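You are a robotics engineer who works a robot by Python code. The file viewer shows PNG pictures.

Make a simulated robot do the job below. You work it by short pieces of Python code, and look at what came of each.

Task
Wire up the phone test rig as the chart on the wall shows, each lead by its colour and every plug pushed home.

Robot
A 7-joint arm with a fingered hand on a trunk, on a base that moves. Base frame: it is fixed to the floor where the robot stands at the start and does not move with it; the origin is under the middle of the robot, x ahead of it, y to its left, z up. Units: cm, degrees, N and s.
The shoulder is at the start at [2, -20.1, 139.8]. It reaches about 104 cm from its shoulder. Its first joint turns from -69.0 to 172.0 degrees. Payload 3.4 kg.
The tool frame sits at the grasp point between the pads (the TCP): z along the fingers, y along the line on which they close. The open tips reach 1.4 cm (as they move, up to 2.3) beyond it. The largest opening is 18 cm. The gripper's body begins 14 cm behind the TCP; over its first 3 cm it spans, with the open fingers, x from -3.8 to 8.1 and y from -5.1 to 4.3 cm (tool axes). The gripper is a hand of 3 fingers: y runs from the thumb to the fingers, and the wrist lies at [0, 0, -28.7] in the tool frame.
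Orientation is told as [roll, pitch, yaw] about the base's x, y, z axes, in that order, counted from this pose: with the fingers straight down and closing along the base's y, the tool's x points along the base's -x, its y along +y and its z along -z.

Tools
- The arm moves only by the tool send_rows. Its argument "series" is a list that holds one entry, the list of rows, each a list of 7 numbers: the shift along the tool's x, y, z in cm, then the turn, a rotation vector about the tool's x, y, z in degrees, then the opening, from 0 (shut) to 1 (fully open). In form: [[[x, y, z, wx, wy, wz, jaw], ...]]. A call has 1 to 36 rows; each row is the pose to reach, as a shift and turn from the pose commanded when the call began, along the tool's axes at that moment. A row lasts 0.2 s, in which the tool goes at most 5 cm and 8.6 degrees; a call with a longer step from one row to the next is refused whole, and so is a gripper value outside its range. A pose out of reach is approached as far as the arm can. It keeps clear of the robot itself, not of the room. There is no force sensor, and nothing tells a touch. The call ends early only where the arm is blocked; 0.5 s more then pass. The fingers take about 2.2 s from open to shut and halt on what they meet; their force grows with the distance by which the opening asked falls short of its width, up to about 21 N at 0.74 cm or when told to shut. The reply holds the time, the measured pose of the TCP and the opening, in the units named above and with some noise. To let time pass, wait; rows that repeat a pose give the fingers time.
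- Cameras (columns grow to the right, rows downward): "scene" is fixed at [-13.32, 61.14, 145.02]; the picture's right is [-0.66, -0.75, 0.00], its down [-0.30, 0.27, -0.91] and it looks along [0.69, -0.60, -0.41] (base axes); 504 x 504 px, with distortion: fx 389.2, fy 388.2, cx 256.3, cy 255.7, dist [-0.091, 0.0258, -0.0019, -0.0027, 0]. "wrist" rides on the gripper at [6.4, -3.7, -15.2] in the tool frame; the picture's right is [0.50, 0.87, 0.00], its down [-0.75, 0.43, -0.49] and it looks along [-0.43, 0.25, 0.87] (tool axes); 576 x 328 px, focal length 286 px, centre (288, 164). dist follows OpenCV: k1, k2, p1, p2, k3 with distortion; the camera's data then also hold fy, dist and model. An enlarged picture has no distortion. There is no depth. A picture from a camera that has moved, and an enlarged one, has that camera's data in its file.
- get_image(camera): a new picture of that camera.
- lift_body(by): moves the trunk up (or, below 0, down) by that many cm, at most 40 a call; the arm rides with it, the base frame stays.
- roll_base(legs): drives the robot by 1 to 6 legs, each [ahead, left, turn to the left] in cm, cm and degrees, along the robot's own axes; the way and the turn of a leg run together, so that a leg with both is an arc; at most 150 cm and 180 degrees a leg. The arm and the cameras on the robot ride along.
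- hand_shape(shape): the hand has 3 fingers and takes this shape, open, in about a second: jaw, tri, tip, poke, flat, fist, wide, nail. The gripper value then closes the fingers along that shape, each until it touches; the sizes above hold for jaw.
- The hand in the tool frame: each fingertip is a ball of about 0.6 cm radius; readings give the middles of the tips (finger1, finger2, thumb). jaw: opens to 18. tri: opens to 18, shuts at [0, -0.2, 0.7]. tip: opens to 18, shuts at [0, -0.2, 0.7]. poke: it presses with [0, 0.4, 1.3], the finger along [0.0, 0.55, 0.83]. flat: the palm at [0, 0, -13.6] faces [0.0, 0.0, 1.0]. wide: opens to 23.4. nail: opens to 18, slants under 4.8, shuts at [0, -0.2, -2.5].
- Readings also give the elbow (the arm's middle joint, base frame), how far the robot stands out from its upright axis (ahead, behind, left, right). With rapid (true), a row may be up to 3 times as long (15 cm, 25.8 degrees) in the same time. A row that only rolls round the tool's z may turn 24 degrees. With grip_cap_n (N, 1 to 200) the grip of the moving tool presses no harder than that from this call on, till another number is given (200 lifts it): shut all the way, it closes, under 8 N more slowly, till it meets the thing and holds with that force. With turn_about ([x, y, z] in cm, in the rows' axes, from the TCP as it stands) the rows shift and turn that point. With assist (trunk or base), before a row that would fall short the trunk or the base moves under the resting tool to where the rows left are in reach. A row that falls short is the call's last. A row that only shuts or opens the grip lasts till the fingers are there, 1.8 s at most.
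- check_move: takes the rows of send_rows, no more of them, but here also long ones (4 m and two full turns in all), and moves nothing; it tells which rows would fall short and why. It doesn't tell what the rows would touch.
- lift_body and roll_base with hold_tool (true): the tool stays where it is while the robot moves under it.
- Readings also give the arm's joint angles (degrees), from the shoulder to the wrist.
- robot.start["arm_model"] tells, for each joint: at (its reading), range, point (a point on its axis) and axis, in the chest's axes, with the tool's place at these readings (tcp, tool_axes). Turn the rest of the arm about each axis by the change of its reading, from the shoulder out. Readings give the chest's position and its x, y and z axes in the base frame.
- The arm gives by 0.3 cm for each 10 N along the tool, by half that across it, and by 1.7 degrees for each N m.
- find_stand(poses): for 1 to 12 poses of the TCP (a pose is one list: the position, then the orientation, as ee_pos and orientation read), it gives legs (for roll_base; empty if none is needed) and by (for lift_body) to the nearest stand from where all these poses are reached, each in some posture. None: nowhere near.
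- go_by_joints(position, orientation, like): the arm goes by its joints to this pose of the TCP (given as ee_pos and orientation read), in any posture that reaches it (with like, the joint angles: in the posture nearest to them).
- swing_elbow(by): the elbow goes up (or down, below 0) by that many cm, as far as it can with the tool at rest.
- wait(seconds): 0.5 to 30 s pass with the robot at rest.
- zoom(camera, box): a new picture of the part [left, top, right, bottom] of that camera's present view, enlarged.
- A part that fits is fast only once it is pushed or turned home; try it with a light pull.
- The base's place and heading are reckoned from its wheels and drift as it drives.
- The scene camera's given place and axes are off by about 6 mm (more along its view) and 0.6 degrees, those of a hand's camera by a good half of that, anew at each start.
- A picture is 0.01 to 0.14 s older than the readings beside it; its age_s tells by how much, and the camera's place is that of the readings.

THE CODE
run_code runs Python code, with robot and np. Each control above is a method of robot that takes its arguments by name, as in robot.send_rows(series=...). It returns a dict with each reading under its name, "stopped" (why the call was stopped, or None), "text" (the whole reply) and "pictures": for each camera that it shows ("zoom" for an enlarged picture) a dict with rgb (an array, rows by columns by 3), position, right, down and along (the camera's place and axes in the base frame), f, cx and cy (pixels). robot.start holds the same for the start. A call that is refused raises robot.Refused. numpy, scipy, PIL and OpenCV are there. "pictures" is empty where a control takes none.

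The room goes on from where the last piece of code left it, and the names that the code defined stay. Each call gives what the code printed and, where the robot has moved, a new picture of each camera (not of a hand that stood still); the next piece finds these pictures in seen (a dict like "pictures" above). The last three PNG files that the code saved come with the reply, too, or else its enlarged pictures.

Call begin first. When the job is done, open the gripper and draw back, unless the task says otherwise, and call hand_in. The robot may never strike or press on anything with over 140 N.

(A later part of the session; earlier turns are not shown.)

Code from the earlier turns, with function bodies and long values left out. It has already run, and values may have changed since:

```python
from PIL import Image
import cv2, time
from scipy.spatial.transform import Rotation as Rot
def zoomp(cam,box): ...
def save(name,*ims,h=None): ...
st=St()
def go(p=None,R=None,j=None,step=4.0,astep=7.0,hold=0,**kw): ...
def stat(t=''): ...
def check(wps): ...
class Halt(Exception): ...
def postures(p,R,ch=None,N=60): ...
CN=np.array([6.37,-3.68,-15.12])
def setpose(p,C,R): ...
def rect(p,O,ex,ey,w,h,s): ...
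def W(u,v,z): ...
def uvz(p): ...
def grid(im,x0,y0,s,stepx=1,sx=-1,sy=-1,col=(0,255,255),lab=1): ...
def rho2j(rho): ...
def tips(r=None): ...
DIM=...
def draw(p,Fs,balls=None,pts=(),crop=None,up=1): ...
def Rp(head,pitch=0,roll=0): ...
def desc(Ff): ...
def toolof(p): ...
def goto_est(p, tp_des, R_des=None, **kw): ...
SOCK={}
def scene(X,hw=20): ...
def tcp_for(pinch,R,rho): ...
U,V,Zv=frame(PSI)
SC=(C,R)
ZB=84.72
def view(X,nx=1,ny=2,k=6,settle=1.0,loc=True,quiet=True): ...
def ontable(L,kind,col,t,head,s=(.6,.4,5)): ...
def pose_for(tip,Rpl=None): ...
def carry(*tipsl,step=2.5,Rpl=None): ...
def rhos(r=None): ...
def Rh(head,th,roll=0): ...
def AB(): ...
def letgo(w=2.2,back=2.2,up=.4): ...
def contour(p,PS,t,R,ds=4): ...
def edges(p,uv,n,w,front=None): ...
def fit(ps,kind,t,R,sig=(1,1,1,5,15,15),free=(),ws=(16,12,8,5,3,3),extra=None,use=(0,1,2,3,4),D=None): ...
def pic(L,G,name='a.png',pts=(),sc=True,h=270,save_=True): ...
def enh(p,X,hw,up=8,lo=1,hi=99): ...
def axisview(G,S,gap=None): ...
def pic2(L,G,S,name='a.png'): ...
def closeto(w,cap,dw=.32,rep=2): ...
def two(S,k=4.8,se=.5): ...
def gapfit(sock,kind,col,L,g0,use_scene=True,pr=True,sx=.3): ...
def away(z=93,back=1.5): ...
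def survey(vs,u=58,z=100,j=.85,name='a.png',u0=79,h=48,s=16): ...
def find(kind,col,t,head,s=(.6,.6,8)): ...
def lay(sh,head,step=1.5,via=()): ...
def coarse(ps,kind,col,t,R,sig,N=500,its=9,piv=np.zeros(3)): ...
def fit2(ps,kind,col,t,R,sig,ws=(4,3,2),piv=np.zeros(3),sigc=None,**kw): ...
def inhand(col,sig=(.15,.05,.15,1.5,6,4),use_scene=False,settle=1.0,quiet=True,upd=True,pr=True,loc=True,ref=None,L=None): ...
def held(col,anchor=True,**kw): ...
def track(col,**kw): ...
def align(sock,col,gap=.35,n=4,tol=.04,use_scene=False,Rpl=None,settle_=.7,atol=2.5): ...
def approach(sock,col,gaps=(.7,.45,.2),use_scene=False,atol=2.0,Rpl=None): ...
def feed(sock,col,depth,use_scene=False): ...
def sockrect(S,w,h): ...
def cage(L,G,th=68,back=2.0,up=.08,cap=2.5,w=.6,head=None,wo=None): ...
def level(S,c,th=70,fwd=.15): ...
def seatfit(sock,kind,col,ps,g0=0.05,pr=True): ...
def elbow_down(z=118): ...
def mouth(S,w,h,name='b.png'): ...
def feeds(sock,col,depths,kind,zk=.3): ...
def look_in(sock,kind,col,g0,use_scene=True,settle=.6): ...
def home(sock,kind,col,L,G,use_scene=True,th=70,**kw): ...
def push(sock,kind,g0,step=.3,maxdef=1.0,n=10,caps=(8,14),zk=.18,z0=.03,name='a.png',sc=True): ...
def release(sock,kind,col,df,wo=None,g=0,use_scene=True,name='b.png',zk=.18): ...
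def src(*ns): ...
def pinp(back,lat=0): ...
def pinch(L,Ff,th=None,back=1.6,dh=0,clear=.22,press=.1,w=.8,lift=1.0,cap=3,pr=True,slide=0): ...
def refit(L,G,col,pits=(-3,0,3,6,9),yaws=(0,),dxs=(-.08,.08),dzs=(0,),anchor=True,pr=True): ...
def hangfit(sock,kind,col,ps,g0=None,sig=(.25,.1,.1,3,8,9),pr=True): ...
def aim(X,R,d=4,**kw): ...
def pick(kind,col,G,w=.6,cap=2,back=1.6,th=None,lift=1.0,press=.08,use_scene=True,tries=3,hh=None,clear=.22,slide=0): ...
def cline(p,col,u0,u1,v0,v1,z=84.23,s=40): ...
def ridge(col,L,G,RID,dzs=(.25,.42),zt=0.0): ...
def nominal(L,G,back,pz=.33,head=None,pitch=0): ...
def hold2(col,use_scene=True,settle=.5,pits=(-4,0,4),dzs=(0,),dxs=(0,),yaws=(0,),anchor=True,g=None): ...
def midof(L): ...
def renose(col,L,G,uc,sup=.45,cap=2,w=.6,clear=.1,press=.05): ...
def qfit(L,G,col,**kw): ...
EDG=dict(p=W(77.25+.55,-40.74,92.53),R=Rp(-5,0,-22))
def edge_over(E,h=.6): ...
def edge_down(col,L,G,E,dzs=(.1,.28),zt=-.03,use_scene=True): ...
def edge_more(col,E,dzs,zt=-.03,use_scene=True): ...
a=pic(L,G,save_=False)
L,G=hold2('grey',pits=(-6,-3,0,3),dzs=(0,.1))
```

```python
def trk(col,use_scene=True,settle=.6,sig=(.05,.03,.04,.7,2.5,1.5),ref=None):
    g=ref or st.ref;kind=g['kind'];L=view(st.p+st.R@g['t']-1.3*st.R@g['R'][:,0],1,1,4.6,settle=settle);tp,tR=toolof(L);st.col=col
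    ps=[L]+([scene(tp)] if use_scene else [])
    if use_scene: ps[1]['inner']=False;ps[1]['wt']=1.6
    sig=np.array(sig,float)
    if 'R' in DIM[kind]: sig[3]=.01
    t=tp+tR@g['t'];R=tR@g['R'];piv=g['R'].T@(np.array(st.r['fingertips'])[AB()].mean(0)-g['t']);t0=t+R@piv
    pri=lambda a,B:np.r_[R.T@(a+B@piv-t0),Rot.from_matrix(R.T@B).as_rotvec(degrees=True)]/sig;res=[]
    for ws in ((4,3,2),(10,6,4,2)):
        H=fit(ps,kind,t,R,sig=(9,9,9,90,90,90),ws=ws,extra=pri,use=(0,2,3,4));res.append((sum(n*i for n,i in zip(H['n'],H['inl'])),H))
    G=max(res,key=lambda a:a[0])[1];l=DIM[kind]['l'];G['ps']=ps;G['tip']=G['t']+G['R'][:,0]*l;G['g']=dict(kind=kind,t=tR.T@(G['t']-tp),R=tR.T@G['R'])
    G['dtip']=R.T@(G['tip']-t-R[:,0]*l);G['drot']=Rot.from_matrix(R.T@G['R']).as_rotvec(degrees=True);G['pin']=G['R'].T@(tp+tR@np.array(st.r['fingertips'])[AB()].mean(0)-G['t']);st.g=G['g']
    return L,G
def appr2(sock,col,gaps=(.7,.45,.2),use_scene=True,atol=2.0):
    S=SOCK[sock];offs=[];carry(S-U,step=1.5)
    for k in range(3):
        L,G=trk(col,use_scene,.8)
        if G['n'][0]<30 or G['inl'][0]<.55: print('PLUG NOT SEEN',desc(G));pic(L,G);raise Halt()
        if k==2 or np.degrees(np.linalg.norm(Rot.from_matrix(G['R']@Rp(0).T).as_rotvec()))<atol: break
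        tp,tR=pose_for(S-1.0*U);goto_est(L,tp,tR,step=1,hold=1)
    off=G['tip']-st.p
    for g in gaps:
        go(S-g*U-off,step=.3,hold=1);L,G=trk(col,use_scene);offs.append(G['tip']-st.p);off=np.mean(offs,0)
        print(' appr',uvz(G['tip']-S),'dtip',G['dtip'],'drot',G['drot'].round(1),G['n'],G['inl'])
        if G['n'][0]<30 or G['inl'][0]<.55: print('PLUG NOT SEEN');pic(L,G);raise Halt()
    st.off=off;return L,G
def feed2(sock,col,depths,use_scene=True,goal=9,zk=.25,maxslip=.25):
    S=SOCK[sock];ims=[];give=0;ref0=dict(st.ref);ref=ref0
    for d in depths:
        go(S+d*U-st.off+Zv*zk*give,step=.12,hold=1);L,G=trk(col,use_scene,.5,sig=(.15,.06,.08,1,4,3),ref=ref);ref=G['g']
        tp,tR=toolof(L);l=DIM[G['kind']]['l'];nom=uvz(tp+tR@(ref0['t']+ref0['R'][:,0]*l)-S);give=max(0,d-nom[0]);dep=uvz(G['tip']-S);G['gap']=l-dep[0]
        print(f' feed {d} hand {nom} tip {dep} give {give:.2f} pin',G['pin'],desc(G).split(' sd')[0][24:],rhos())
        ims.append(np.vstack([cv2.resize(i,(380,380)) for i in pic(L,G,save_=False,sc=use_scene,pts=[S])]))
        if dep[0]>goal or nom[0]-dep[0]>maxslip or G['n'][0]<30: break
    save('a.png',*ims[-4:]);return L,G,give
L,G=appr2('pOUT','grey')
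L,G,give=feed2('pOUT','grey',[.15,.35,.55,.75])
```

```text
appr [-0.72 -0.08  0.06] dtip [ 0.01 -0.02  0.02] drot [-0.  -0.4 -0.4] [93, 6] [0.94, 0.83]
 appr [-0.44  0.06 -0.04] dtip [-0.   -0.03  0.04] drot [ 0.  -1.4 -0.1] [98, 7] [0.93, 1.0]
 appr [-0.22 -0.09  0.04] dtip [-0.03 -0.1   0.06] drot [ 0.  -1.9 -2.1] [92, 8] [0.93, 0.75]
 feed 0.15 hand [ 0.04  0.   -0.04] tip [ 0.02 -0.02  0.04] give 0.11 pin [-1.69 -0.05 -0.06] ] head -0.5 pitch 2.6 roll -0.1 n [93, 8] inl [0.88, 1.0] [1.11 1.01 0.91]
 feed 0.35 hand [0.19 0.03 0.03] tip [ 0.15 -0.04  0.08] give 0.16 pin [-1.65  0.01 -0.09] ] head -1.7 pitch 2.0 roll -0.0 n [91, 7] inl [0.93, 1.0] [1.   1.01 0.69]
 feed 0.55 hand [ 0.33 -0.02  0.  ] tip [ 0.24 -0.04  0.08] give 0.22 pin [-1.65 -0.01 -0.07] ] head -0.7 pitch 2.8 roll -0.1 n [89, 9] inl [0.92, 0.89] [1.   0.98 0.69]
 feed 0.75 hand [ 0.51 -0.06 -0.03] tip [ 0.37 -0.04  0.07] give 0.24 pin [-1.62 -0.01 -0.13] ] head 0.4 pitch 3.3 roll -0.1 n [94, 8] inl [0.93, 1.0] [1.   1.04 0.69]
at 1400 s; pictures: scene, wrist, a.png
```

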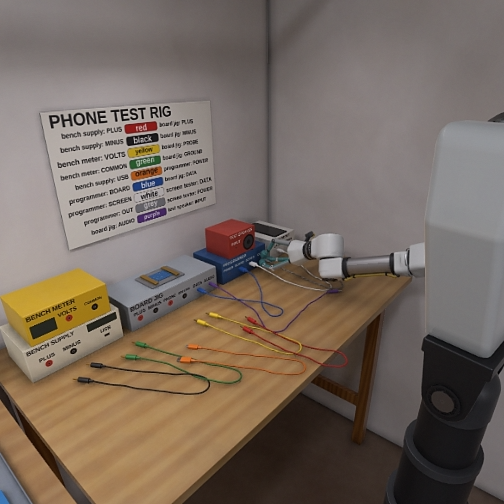

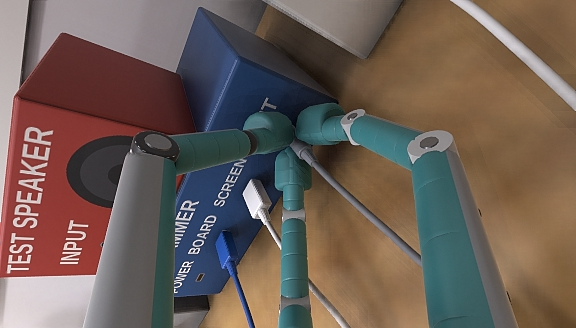

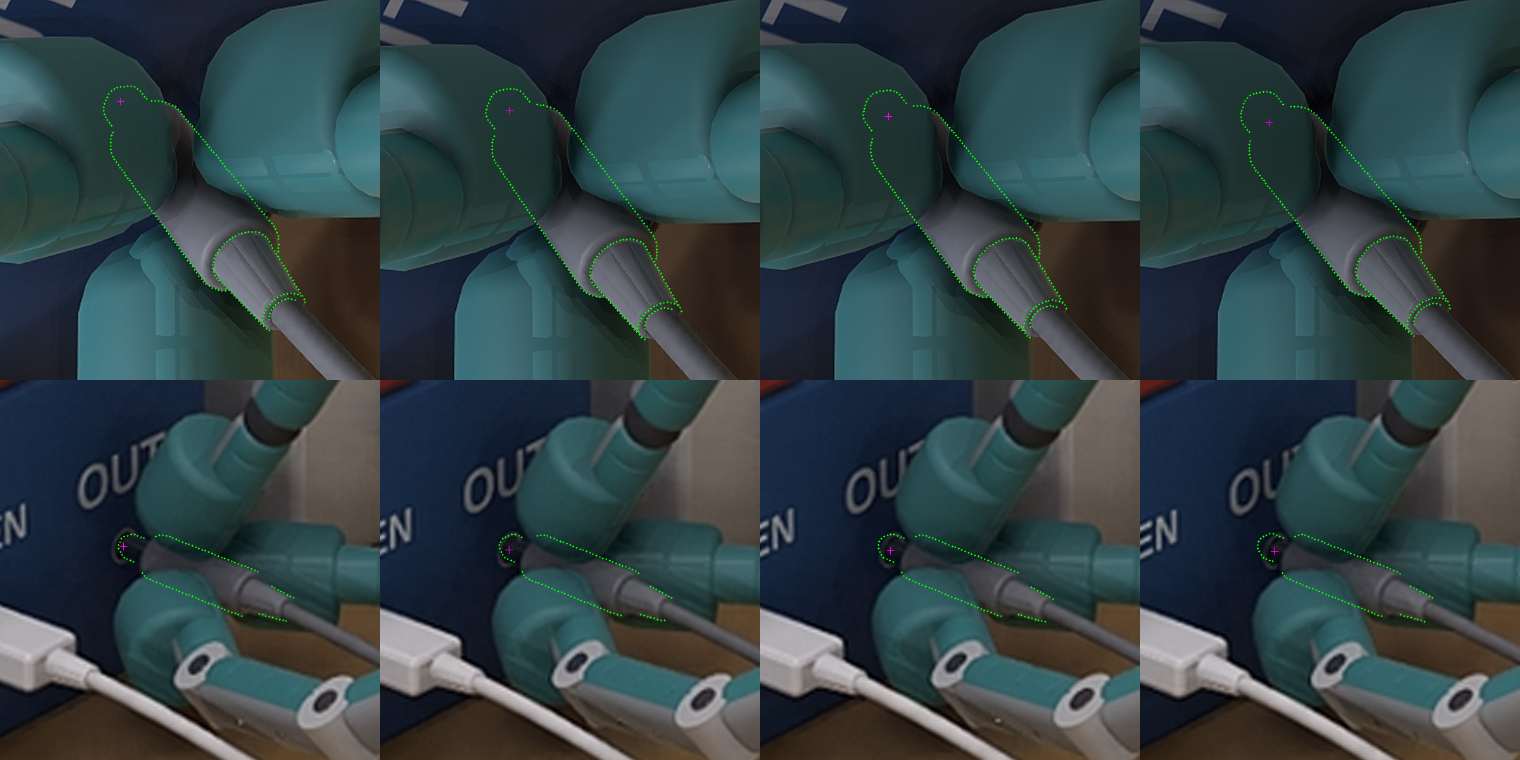

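```python
st.ref=dict(st.g);go(grip_cap_n=10,hold=2)
L,G,give=feed2('pOUT','grey',[1.0,1.25,1.5],maxslip=.4)
```

```text
feed 1.0 hand [ 0.5  -0.04  0.07] tip [ 0.38 -0.07  0.13] give 0.50 pin [-1.54  0.07 -0.05] ] head 0.3 pitch 5.2 roll -0.1 n [68, 9] inl [0.93, 0.89] [0.91 1.05 0.51]
 feed 1.25 hand [ 0.62 -0.03  0.14] tip [ 0.4  -0.07  0.18] give 0.63 pin [-1.41  0.13 -0.09] ] head 0.5 pitch 5.4 roll -0.1 n [90, 9] inl [0.91, 1.0] [0.79 1.04 0.51]
 feed 1.5 hand [ 1.   -0.05  0.21] tip [ 0.65 -0.12  0.22] give 0.50 pin [-1.28  0.11 -0.08] ] head -0.7 pitch 5.0 roll -0.0 n [90, 8] inl [0.93, 1.0] [0.79 1.04 0.51]
at 1406 s; pictures: scene, wrist, a.png
```

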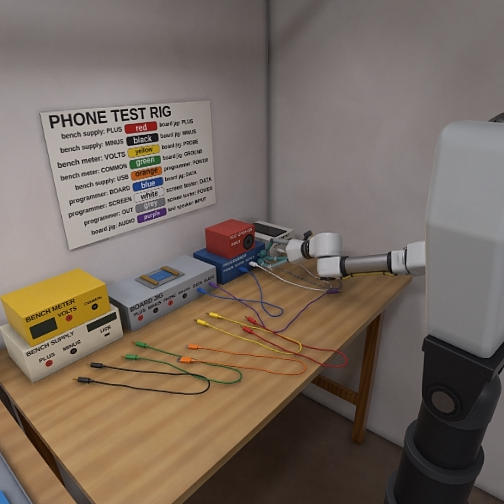

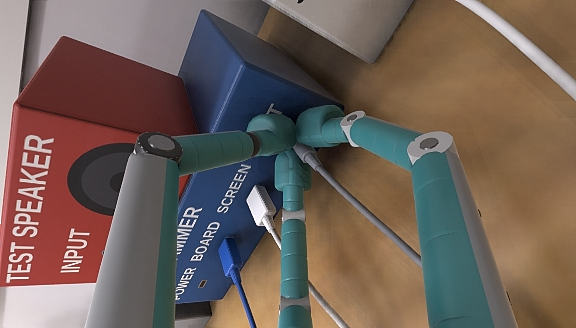

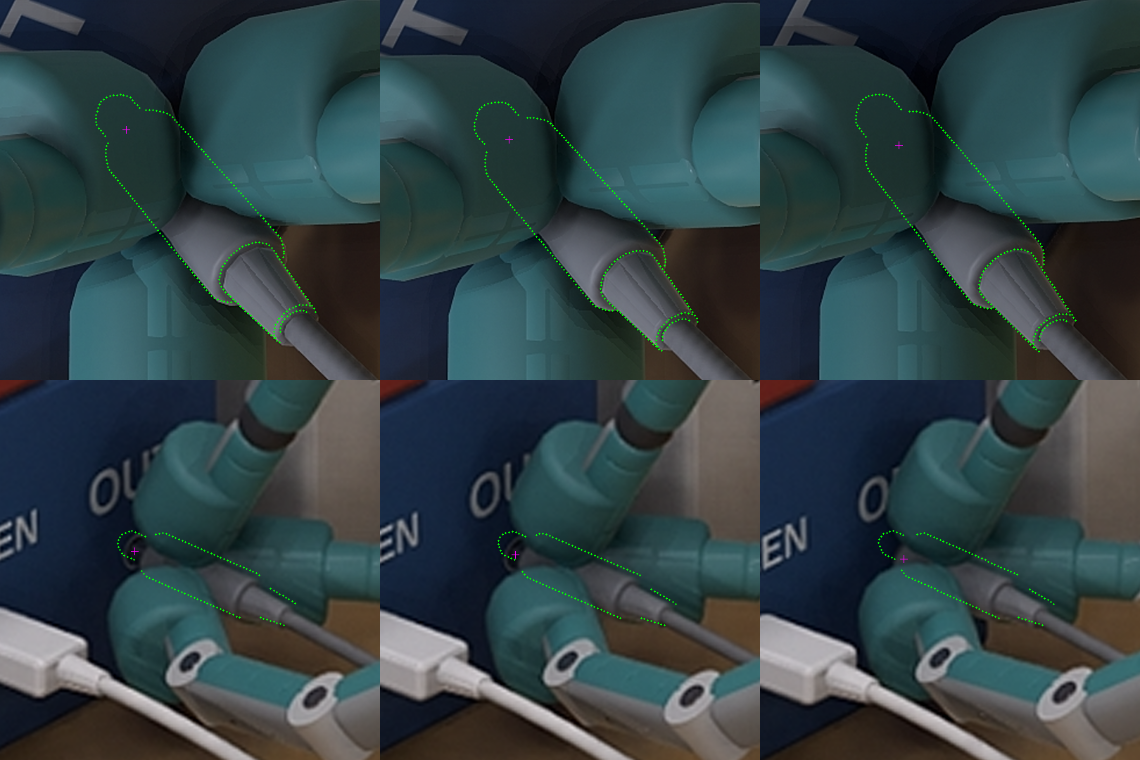

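```python
L,G=release('pOUT','barrel','grey',give,g=.1,name='c.png')
```

```text
seat gap 0.055 sh [ 77.2  -34.59  87.19] head -0.3 pitch 3.6 roll 0.0 n [139, 27] inl [0.98, 0.81] sd [0.04 0.01 0.02 0.01 0.63 0.36]
at 1411 s; pictures: scene, wrist, c.png
```

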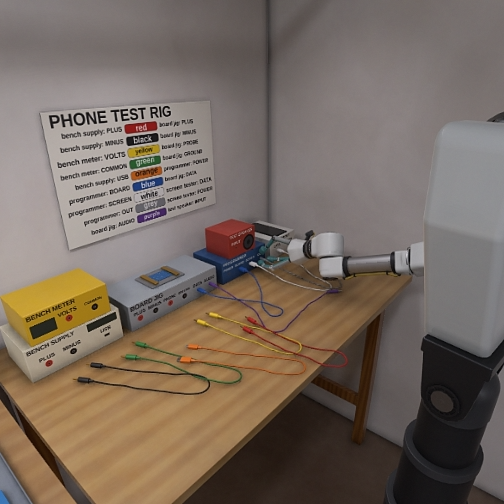

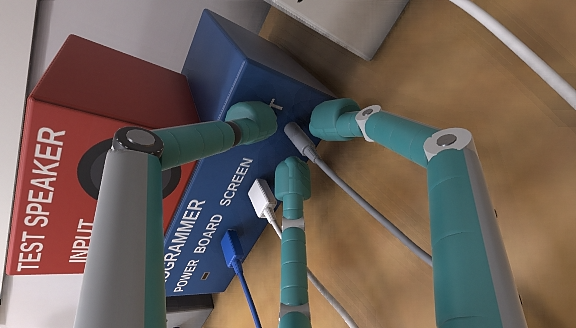

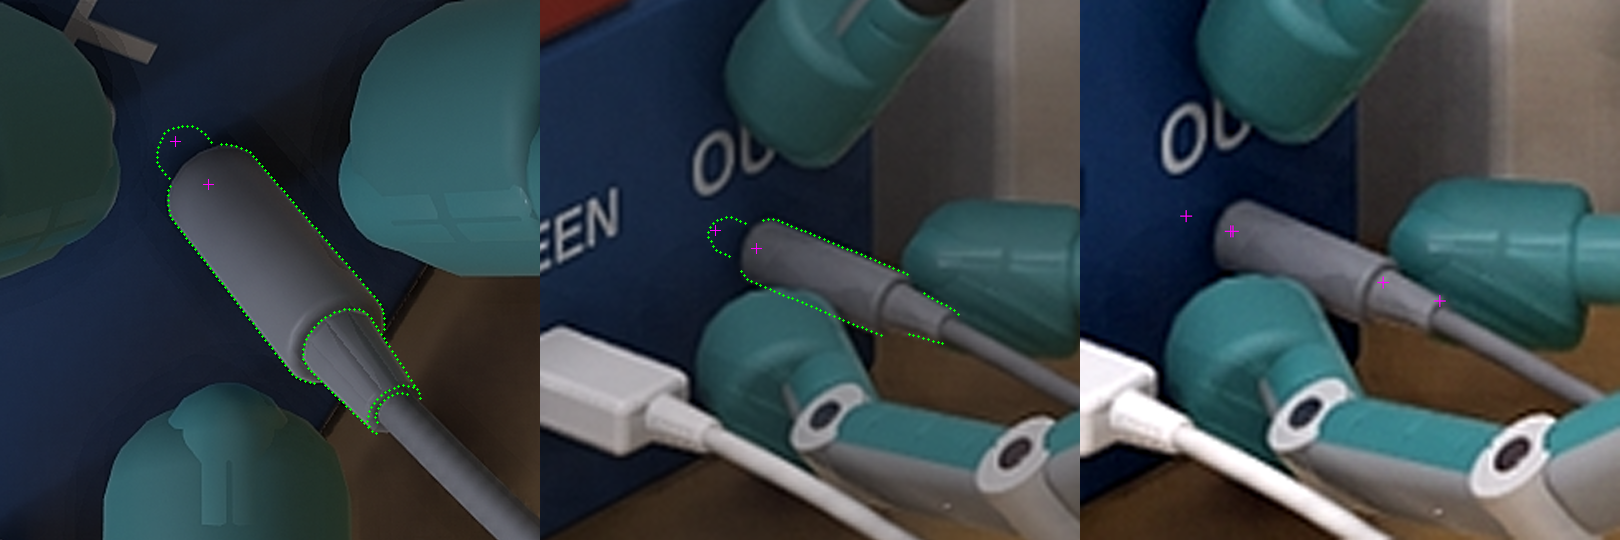

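```python
L,G=home('pOUT','barrel','grey',L,G,z0=.06)
```

```text
cage [0.85 0.93 0.94] 0.97 [[74.17, -35.23, 86.81], [74.14, -33.67, 86.66], [74.63, -34.46, 88.02]] [ 74.35 -34.57  87.01]
 push 0 adv 0.08/0.05 give [ 0.22 -0.03  0.06] centre [-2.78  0.03 -0.  ] [0.85 0.78 0.68]
 push 1 adv 0.18/0.05 give [ 0.42 -0.    0.08] centre [-2.68  0.    0.02] [0.85 0.91 0.68]
 push 2 adv 0.28/0.05 give [0.62 0.07 0.14] centre [-2.58 -0.07 -0.01] [0.82 0.86 0.42]
 push 3 adv 0.37/0.05 give [0.83 0.1  0.16] centre [-2.49 -0.1   0.01] [0.82 0.94 0.27]
 push 4 adv 0.41/0.05 give [1.09 0.08 0.21] centre [-2.46 -0.08 -0.  ] [0.9  0.94 0.27]
seat gap 0.016 sh [ 77.24 -34.59  87.19] head 0.6 pitch 4.6 roll -0.0 n [125, 39] inl [0.98, 0.95] sd [0.04 0.01 0.02 0.01 0.65 0.41]
at 1430 s; pictures: scene, wrist, a.png, b.png
```

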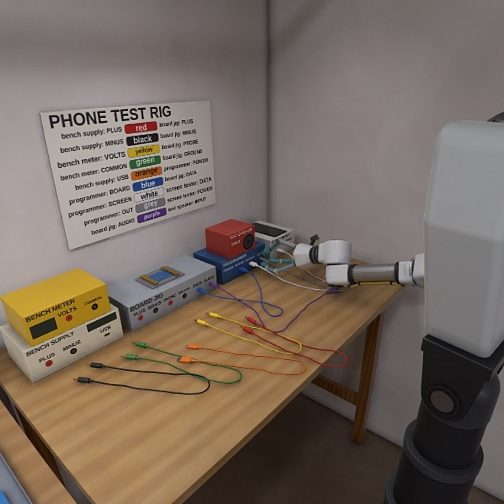

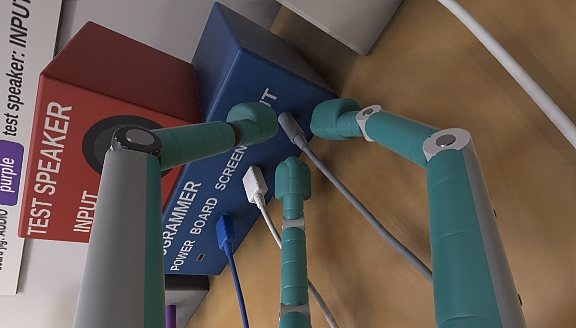

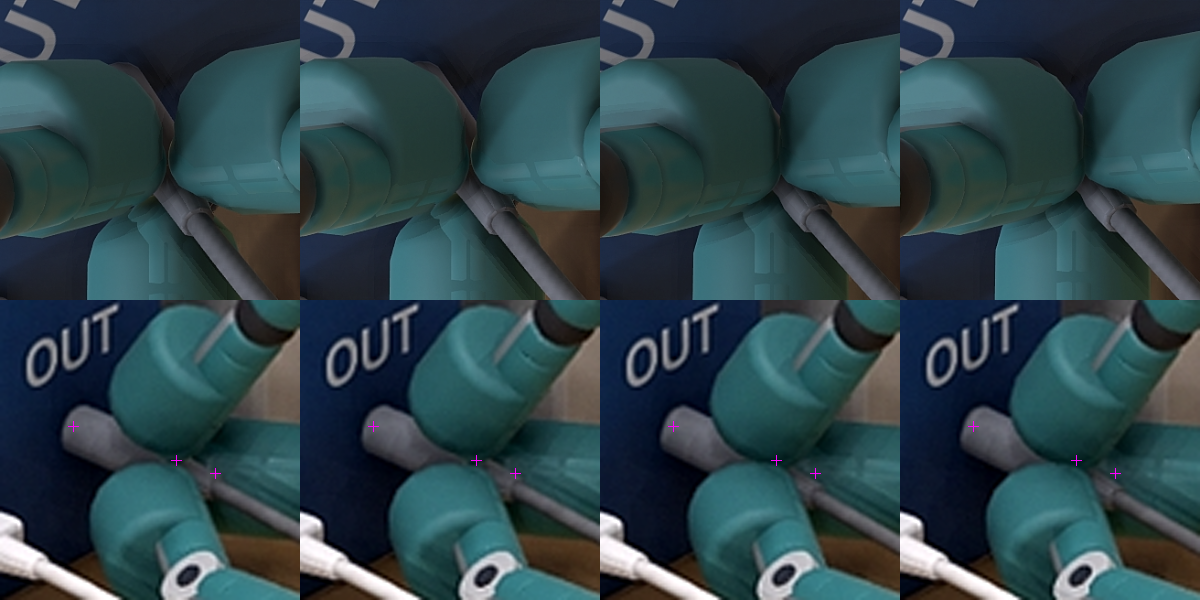

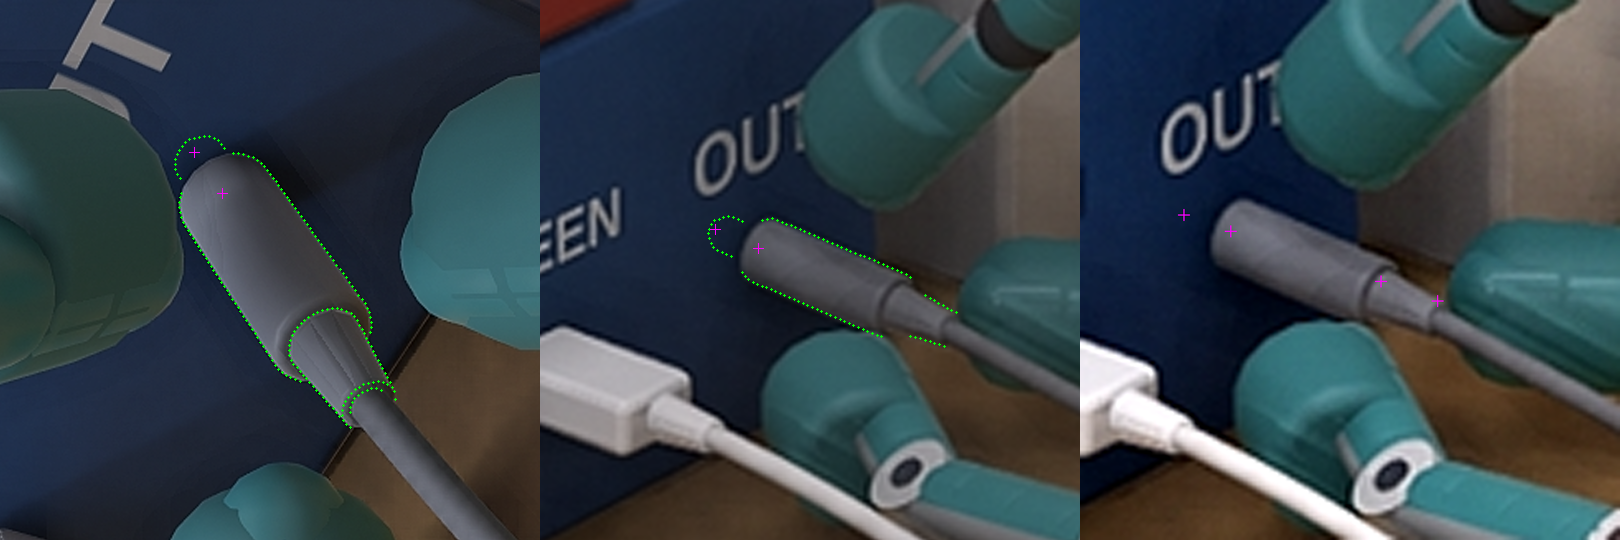

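```python
L,G=home('pOUT','barrel','grey',L,G,z0=.27,maxdef=.6)
```

```text
cage [0.87 0.94 0.95] 0.99 [[74.31, -35.4, 86.65], [74.25, -33.79, 86.72], [74.63, -34.63, 88.01]] [ 74.39 -34.61  86.96]
 push 0 adv 0.08/0.02 give [0.22 0.02 0.08] centre [-2.74 -0.02  0.19] [0.71 0.81 0.69]
 push 1 adv 0.20/0.02 give [0.4  0.04 0.07] centre [-2.63 -0.04  0.23] [0.71 0.99 0.68]
 push 2 adv 0.27/0.02 give [0.63 0.07 0.09] centre [-2.55 -0.08  0.25] [0.71 0.88 0.56]
seat gap -0.063 sh [ 77.32 -34.58  87.22] head -0.1 pitch 0.3 roll 0.0 n [126, 37] inl [0.99, 1.0] sd [0.04 0.01 0.02 0.01 0.51 0.37]
at 1445 s; pictures: scene, wrist, a.png, b.png
```

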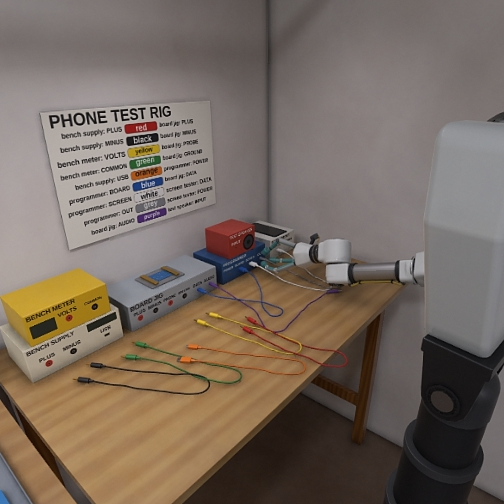

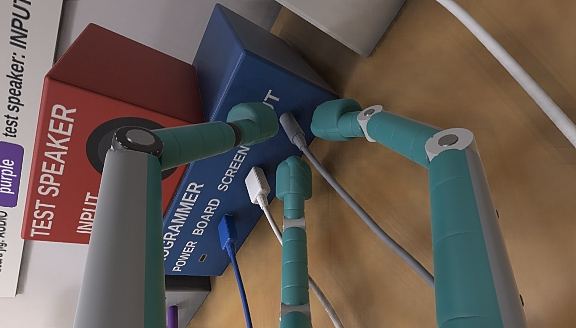

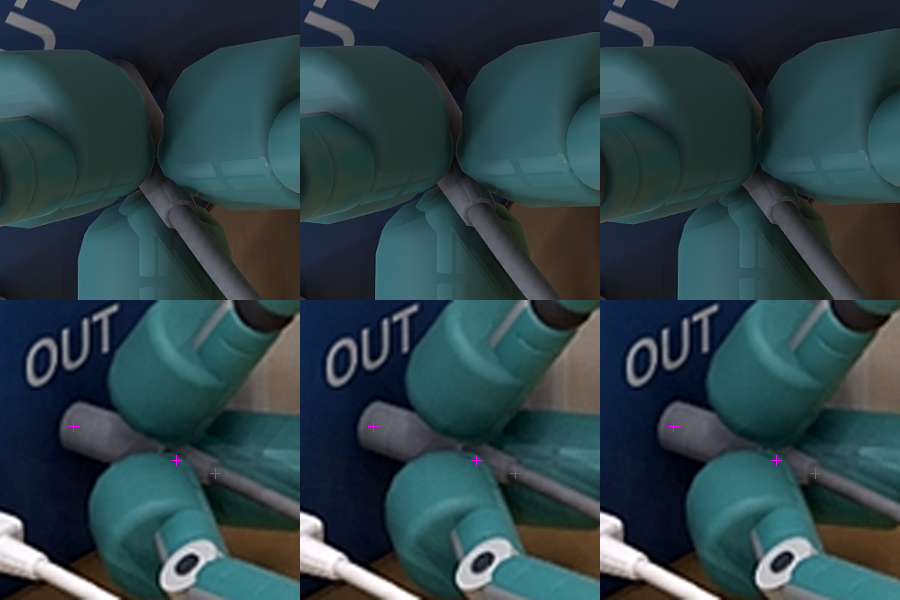

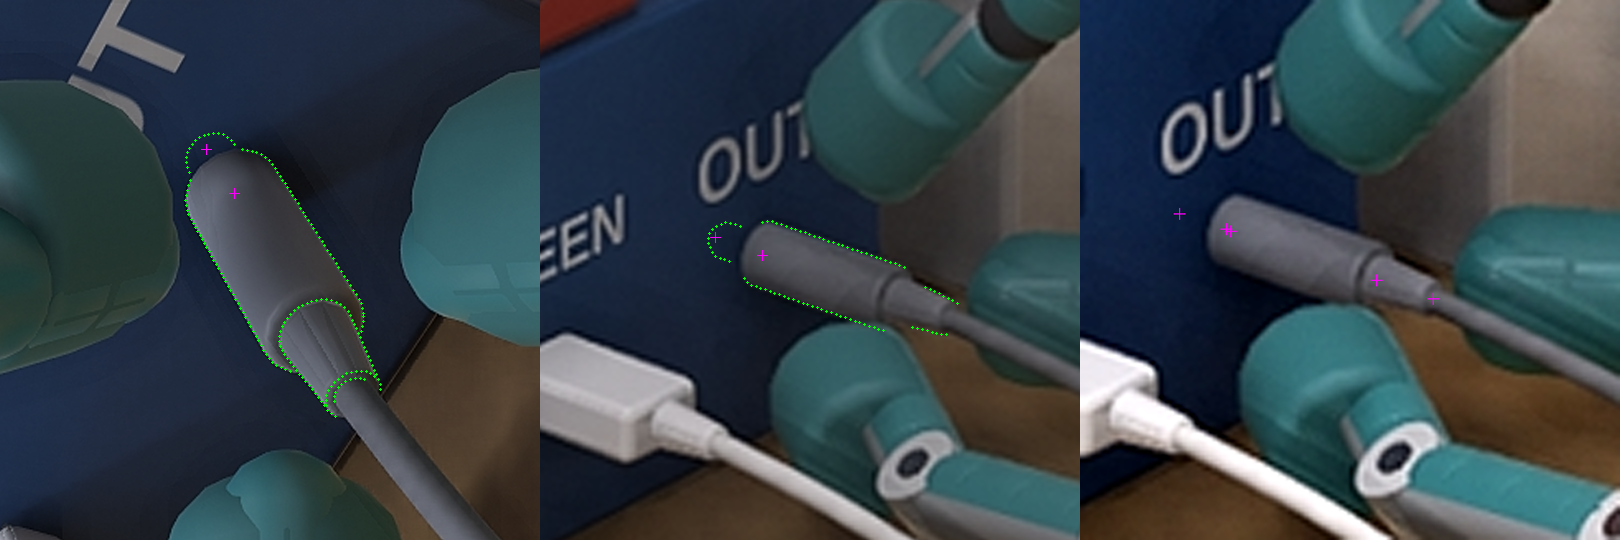

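```python
away();go(W(62,-25,97),Rh(0,55),step=3)
def stop(box=(290,235,420,315),v0=-25,w=40,u0=79,h=52,s=14,name='b.png'):
    z=zoomp('scene',list(box));z=setpose(z,*SC);im=rect(z,W(u0,v0,84.3),-V,-U,w,h,s)
    Image.fromarray(grid(im.astype(np.uint8),v0,u0,s,lab=5)).save(name);return z
go(W(60,-10,100),Rh(0,45),step=3)
z=stop((275,225,405,325));save('a.png',z['rgb'])
```

```text
at 1452 s; pictures: scene, wrist, b.png, a.png
```

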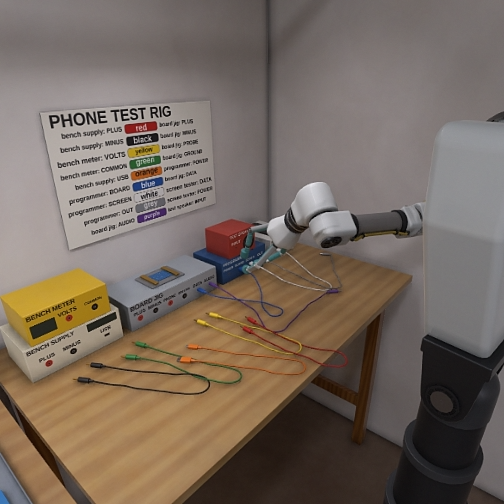

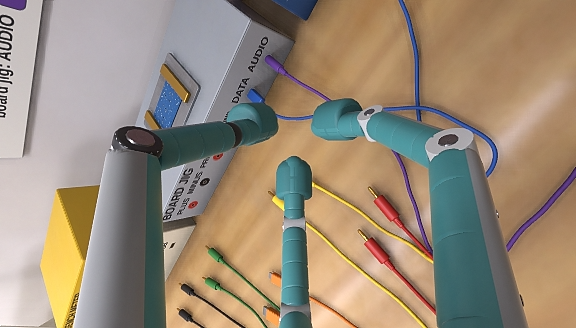

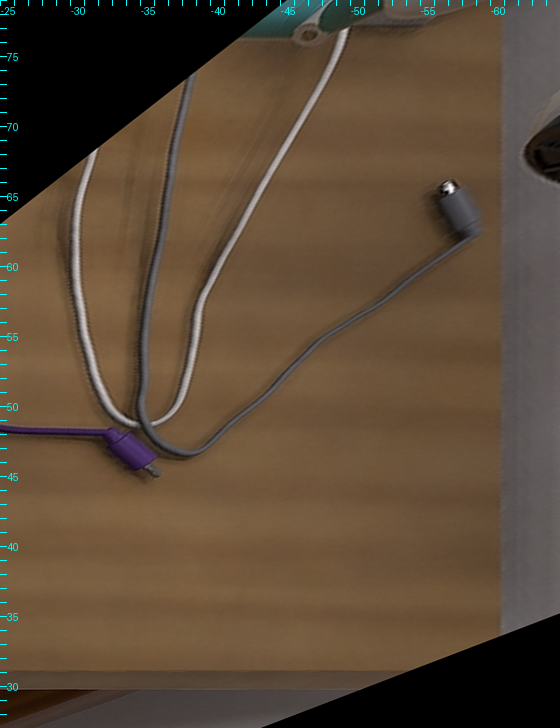

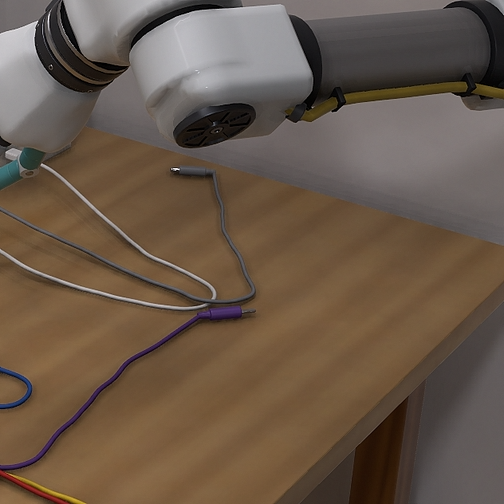

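```python
t=W(65.3,-56.5,84.53);Zs=scene(t);Zs['inner']=False
G2=fit2([Zs],'barrel','grey',t,Rp(35),sig=(.6,.6,.02,.01,.5,8));print(desc(G2));save('a.png',draw(Zs,G2,crop=(t-U,270),up=4))
R=Rh(-25,57);tg=tcp_for(W(64.1,-57.3,ZB),R,2.9)
check([(W(60,-35,95),Rh(-15,57)),(W(62,-50,91),R),(tg,R)])
for m,q,e in postures(tg,R,N=25)[:3]: print(round(m),q.round(),uvz(e))
print('cam',uvz(tg+R@CN))
```

```text
sh [ 64.88 -56.61  84.53] head 32.8 pitch 0.0 roll 0.0 n [66] inl [0.97] sd [0.06 0.09 0.02 0.03 0.49 2.89]
every row is in reach
fingertips at the last pose, as now bent (base frame): [[71.4, -49.1, 85.1], [72.4, -46.1, 85.2], [73.3, -48.0, 87.5]]
54 [ 50.  58. -93.  58. -29. -15. -49.] [ 12.53 -42.27 121.35]
31 [  64.   58. -116.   56.  -39.  -16.  -26.] [ 15.12 -42.48 124.76]
21 [ 79.   8. 126.  59. -22. -42.  73.] [ 34.79 -22.34 126.93]
cam [ 51.91 -58.64  97.64]
at 1452 s; pictures: scene, wrist, a.png
```

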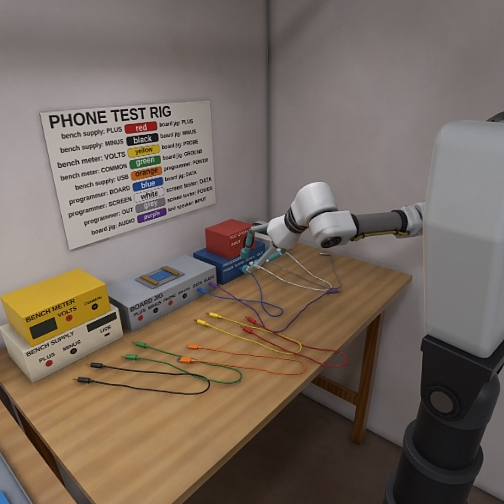

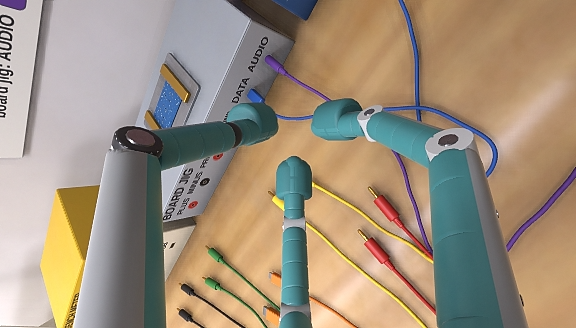

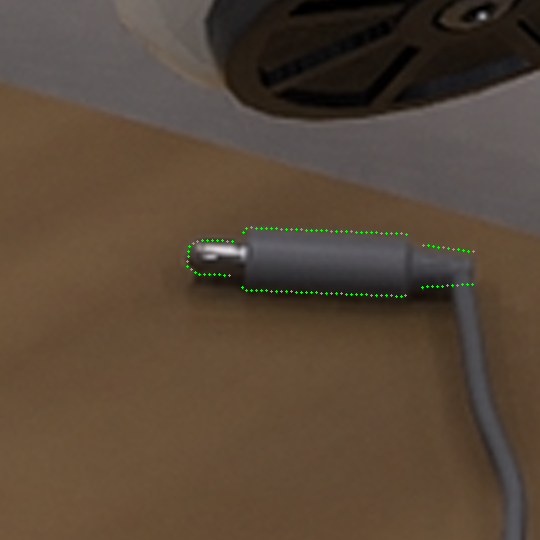

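```python
R=Rh(-25,57);rho=2.9;lat=Rp(-25)[:,1];rb=W(62.94,-59.45,ZB+.05);pin=rb+lat*rho*.866;tg=tcp_for(pin,R,rho)
go(W(60,-35,95),Rh(-15,57),step=3);elbow_down();go(W(62,-50,91),R,j=rho2j(rho),step=2.5);go(tg+[0,0,2.5],step=2);stat()
L=view(G2['t']-1.4*G2['R'][:,0],settle=1.2);G=ontable(L,'barrel','grey',G2['t'],33);print(desc(G));im=pic(L,G,sc=False,save_=False)
rb=G['t']-3.15*G['R'][:,0]-1.3*G['R'][:,1];rb[2]=ZB+.05;tg=tcp_for(rb+lat*rho*.866,R,rho);print(uvz(rb))
goto_est(L,tg+[0,0,1],R,step=1);go(st.p-[0,0,1],step=.4,hold=1)
go(st.p+W(-.3,2.6,0),step=.3,hold=1);go(st.p+W(0,-.5,0),step=.5);go(st.p+[0,0,2.2],step=1)
L=view(W(64,-56.4,84.5),settle=1);G=ontable(L,'barrel','grey',W(65.2,-56.5,84.53),-10,s=(.7,.7,15));print(desc(G));save('a.png',*im,*pic(L,G,save_=False))
```

```text
t 1458.3 pos [71.75, -47.43, 88.84] dev [-0.11 -0.17 -0.03] [0.03 0.1  0.2 ] w 4.67 elb [14.59, -40.01, 117.33] q [32.8, 57.6, -59.6, 69.1, -2.8, -22.1, -94.4]
sh [ 64.96 -56.74  84.53] head 30.3 pitch 0.1 roll 0.0 n [217] inl [0.99] sd [0.02 0.01 0.02 0.01 0.26 0.13]
[ 62.9  -59.45  84.77]
sh [ 65.04 -57.37  84.53] head 15.3 pitch 0.0 roll -0.0 n [11] inl [1.0] sd [0.03 0.43 0.02 0.1  0.49 6.62]
at 1467 s; pictures: scene, wrist, a.png
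```

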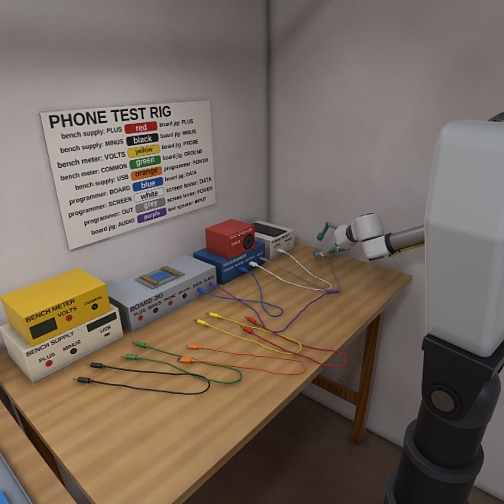

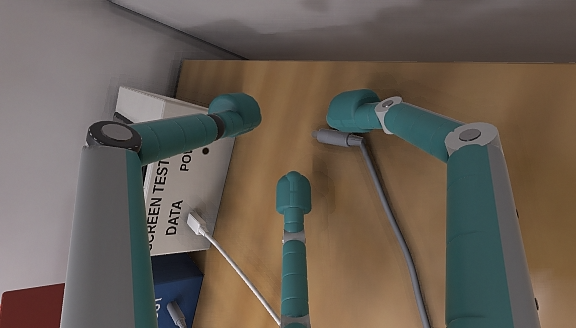

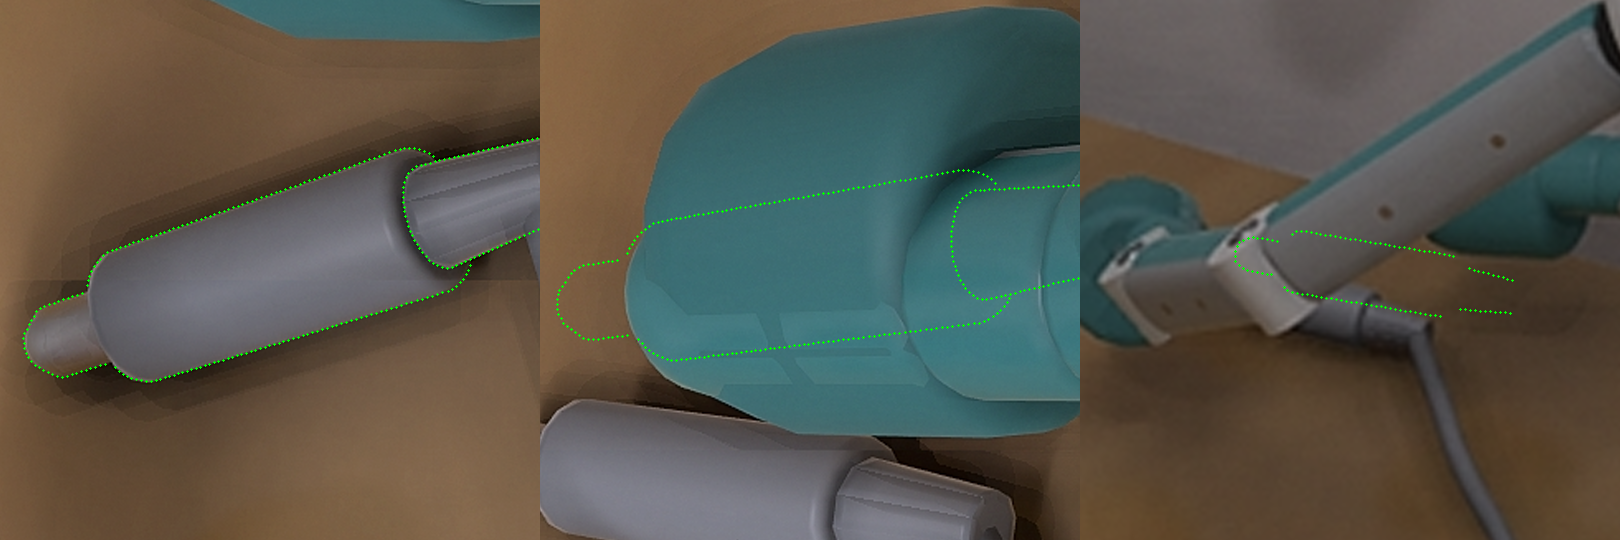

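```python
L=view(W(63.8,-55.6,84.5),settle=.5);G=ontable(L,'barrel','grey',W(65.2,-55.5,84.53),3,s=(.5,.5,8));print(desc(G));pic(L,G,sc=False)
```

```text
sh [ 65.43 -56.    84.53] head 4.7 pitch 0.1 roll -0.0 n [181] inl [0.98] sd [0.02 0.   0.02 0.01 0.25 0.13]
at 1467 s; pictures: scene, wrist, a.png
```

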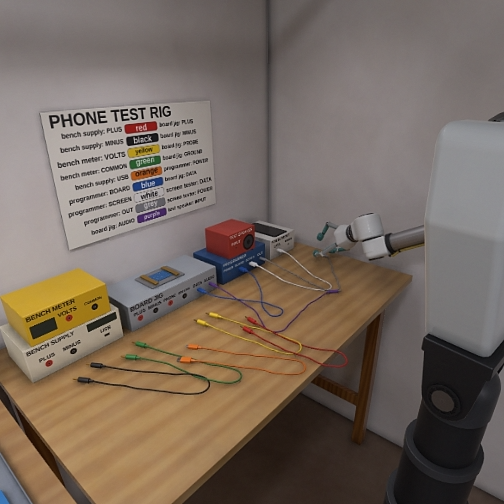

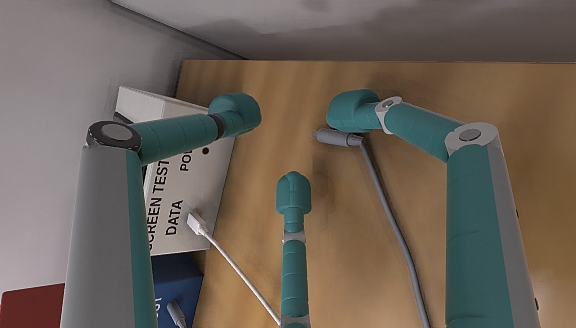

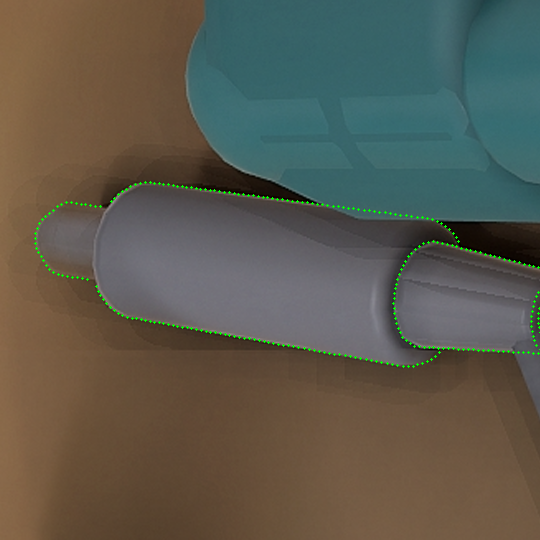

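```python
pinch(L,G,back=1.45,dh=-19,clear=.33,press=.02,w=.8,cap=2,lift=0)
R=Rh(-8,57);pin=st.p-tcp_for(np.zeros(3),st.R,1.1)+W(.3,7.0,.06)
go(tcp_for(pin,R,1.1),R,step=.8,hold=1);go(j=rho2j((.5+1.0)/.866),hold=1);go(st.p+[0,0,2.2],step=1)
L,G=find('barrel','grey',pin+1.45*Rp(-5)[:,0],-5,s=(.4,.4,8));pic(L,G);stat()
```

```text
shut t 1472.7 z [84.88 84.91 85.93] [1.04 0.99 0.94] 1.06 dev [-0.1  -0.15 -0.07]
find sh [ 65.98 -48.93  84.52] head 8.6 pitch 0.1 roll -0.0 n [162, 24] inl [0.99, 1.0]
 t 1479.1 pos [70.48, -39.26, 87.99] dev [-0.17 -0.19  0.09] [-0.1 -0.  -0.2] w 2.16 elb [12.77, -41.01, 117.84] q [30.2, 60.1, -61.2, 73.2, -8.8, -9.7, -95.6]
at 1479 s; pictures: scene, wrist, a.png
```

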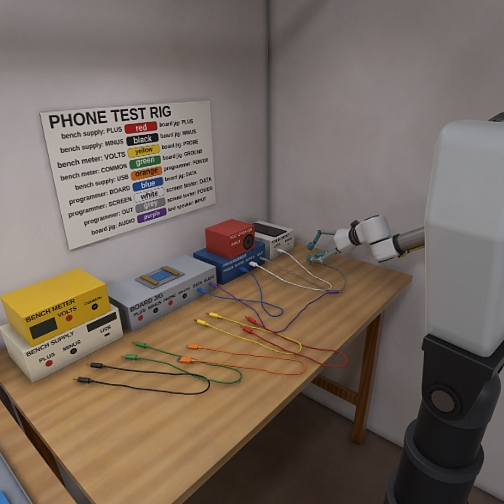

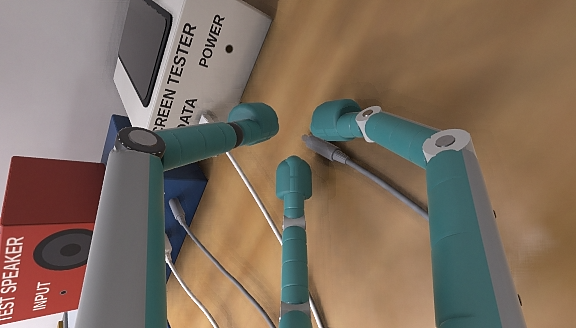

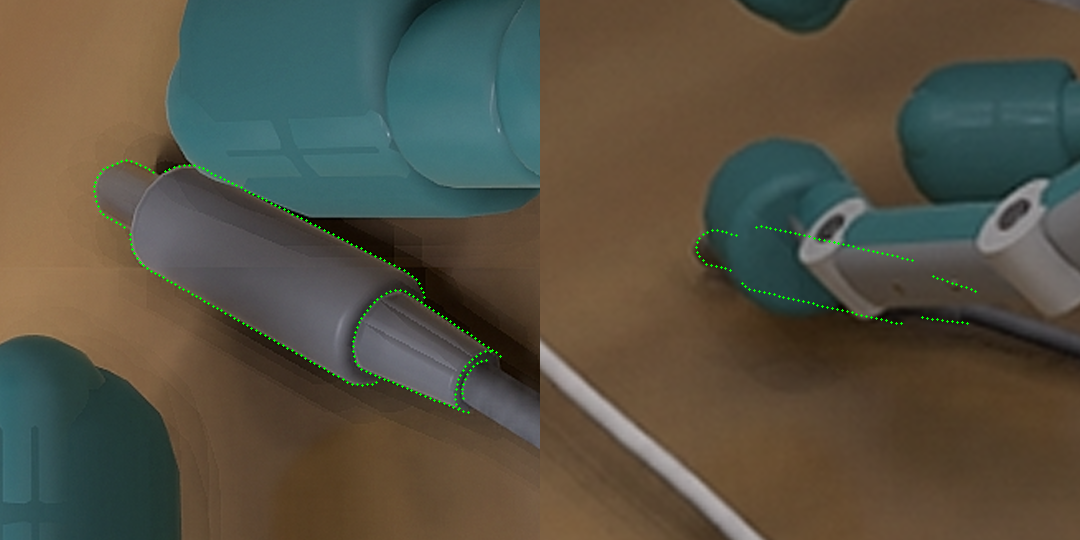

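```python
L,G=pick('barrel','grey',G,back=1.65,tries=3,lift=1.0,hh=(-20,7));G=qfit(L,G,'grey',pits=(0,-3),dzs=(.1,));print(desc(G))
carry(W(69,-48,88),step=2,Rpl=Rp(3));carry(W(74,-42,93.8),edge_over(EDG,.9),step=2.2,Rpl=EDG['R']);stat()
L,G=hold2('grey',pits=(0,5,10));pic(L,G,pts=[EDG['p']-[0,0,.5]]);print(uvz(G['t']+G['R'][:,0]*G['pin'][0]-EDG['p']))
```

```text
hover sh [ 65.98 -48.94  84.53] head 8.6 pitch -0.0 roll -0.0 n [186] inl [0.99] sd [0.02 0.01 0.02 0.01 0.26 0.19]
 shut t 1486.2 z [84.77 84.72 85.83] [1.09 1.08 0.91] 0.95 dev [-0.13 -0.21  0.01]
hand sh [ 66.06 -48.99  85.53] head 7.6 pitch 1.1 roll -0.3 n [107, 16] inl [0.93, 1.0] tip [ 66.91 -48.87  85.55] pinch [-1.62  0.02  0.29] dtip [0.06 0.01 0.14] drot [ 0.  -1.1 -0. ]
pin [-1.63  0.02  0.29]
sh [ 66.06 -48.98  85.53] head 7.6 pitch 1.2 roll -0.3 n [106, 16] inl [0.93, 1.0] sd [0.03 0.01 0.02 0.01 0.68 0.38]
 t 1492.5 pos [82.35, -28.77, 94.39] dev [-0.19 -0.19  0.02] [ 0.01 -0.    0.08] w 0.97 elb [26.22, -34.64, 122.59] q [63.4, 46.9, -96.7, 70.4, 1.2, -32.9, -107.0]
pin [-1.63  0.01  0.31]
   sh [ 79.28 -41.03  93.71] head -3.7 pitch 9.1 roll -22.1 n [105, 12] inl [0.9, 0.83] tip [ 80.12 -41.08  93.85] [1.03 1.08 0.91]
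[-0.13 -0.18  0.93]
at 1493 s; pictures: scene, wrist, a.png
```

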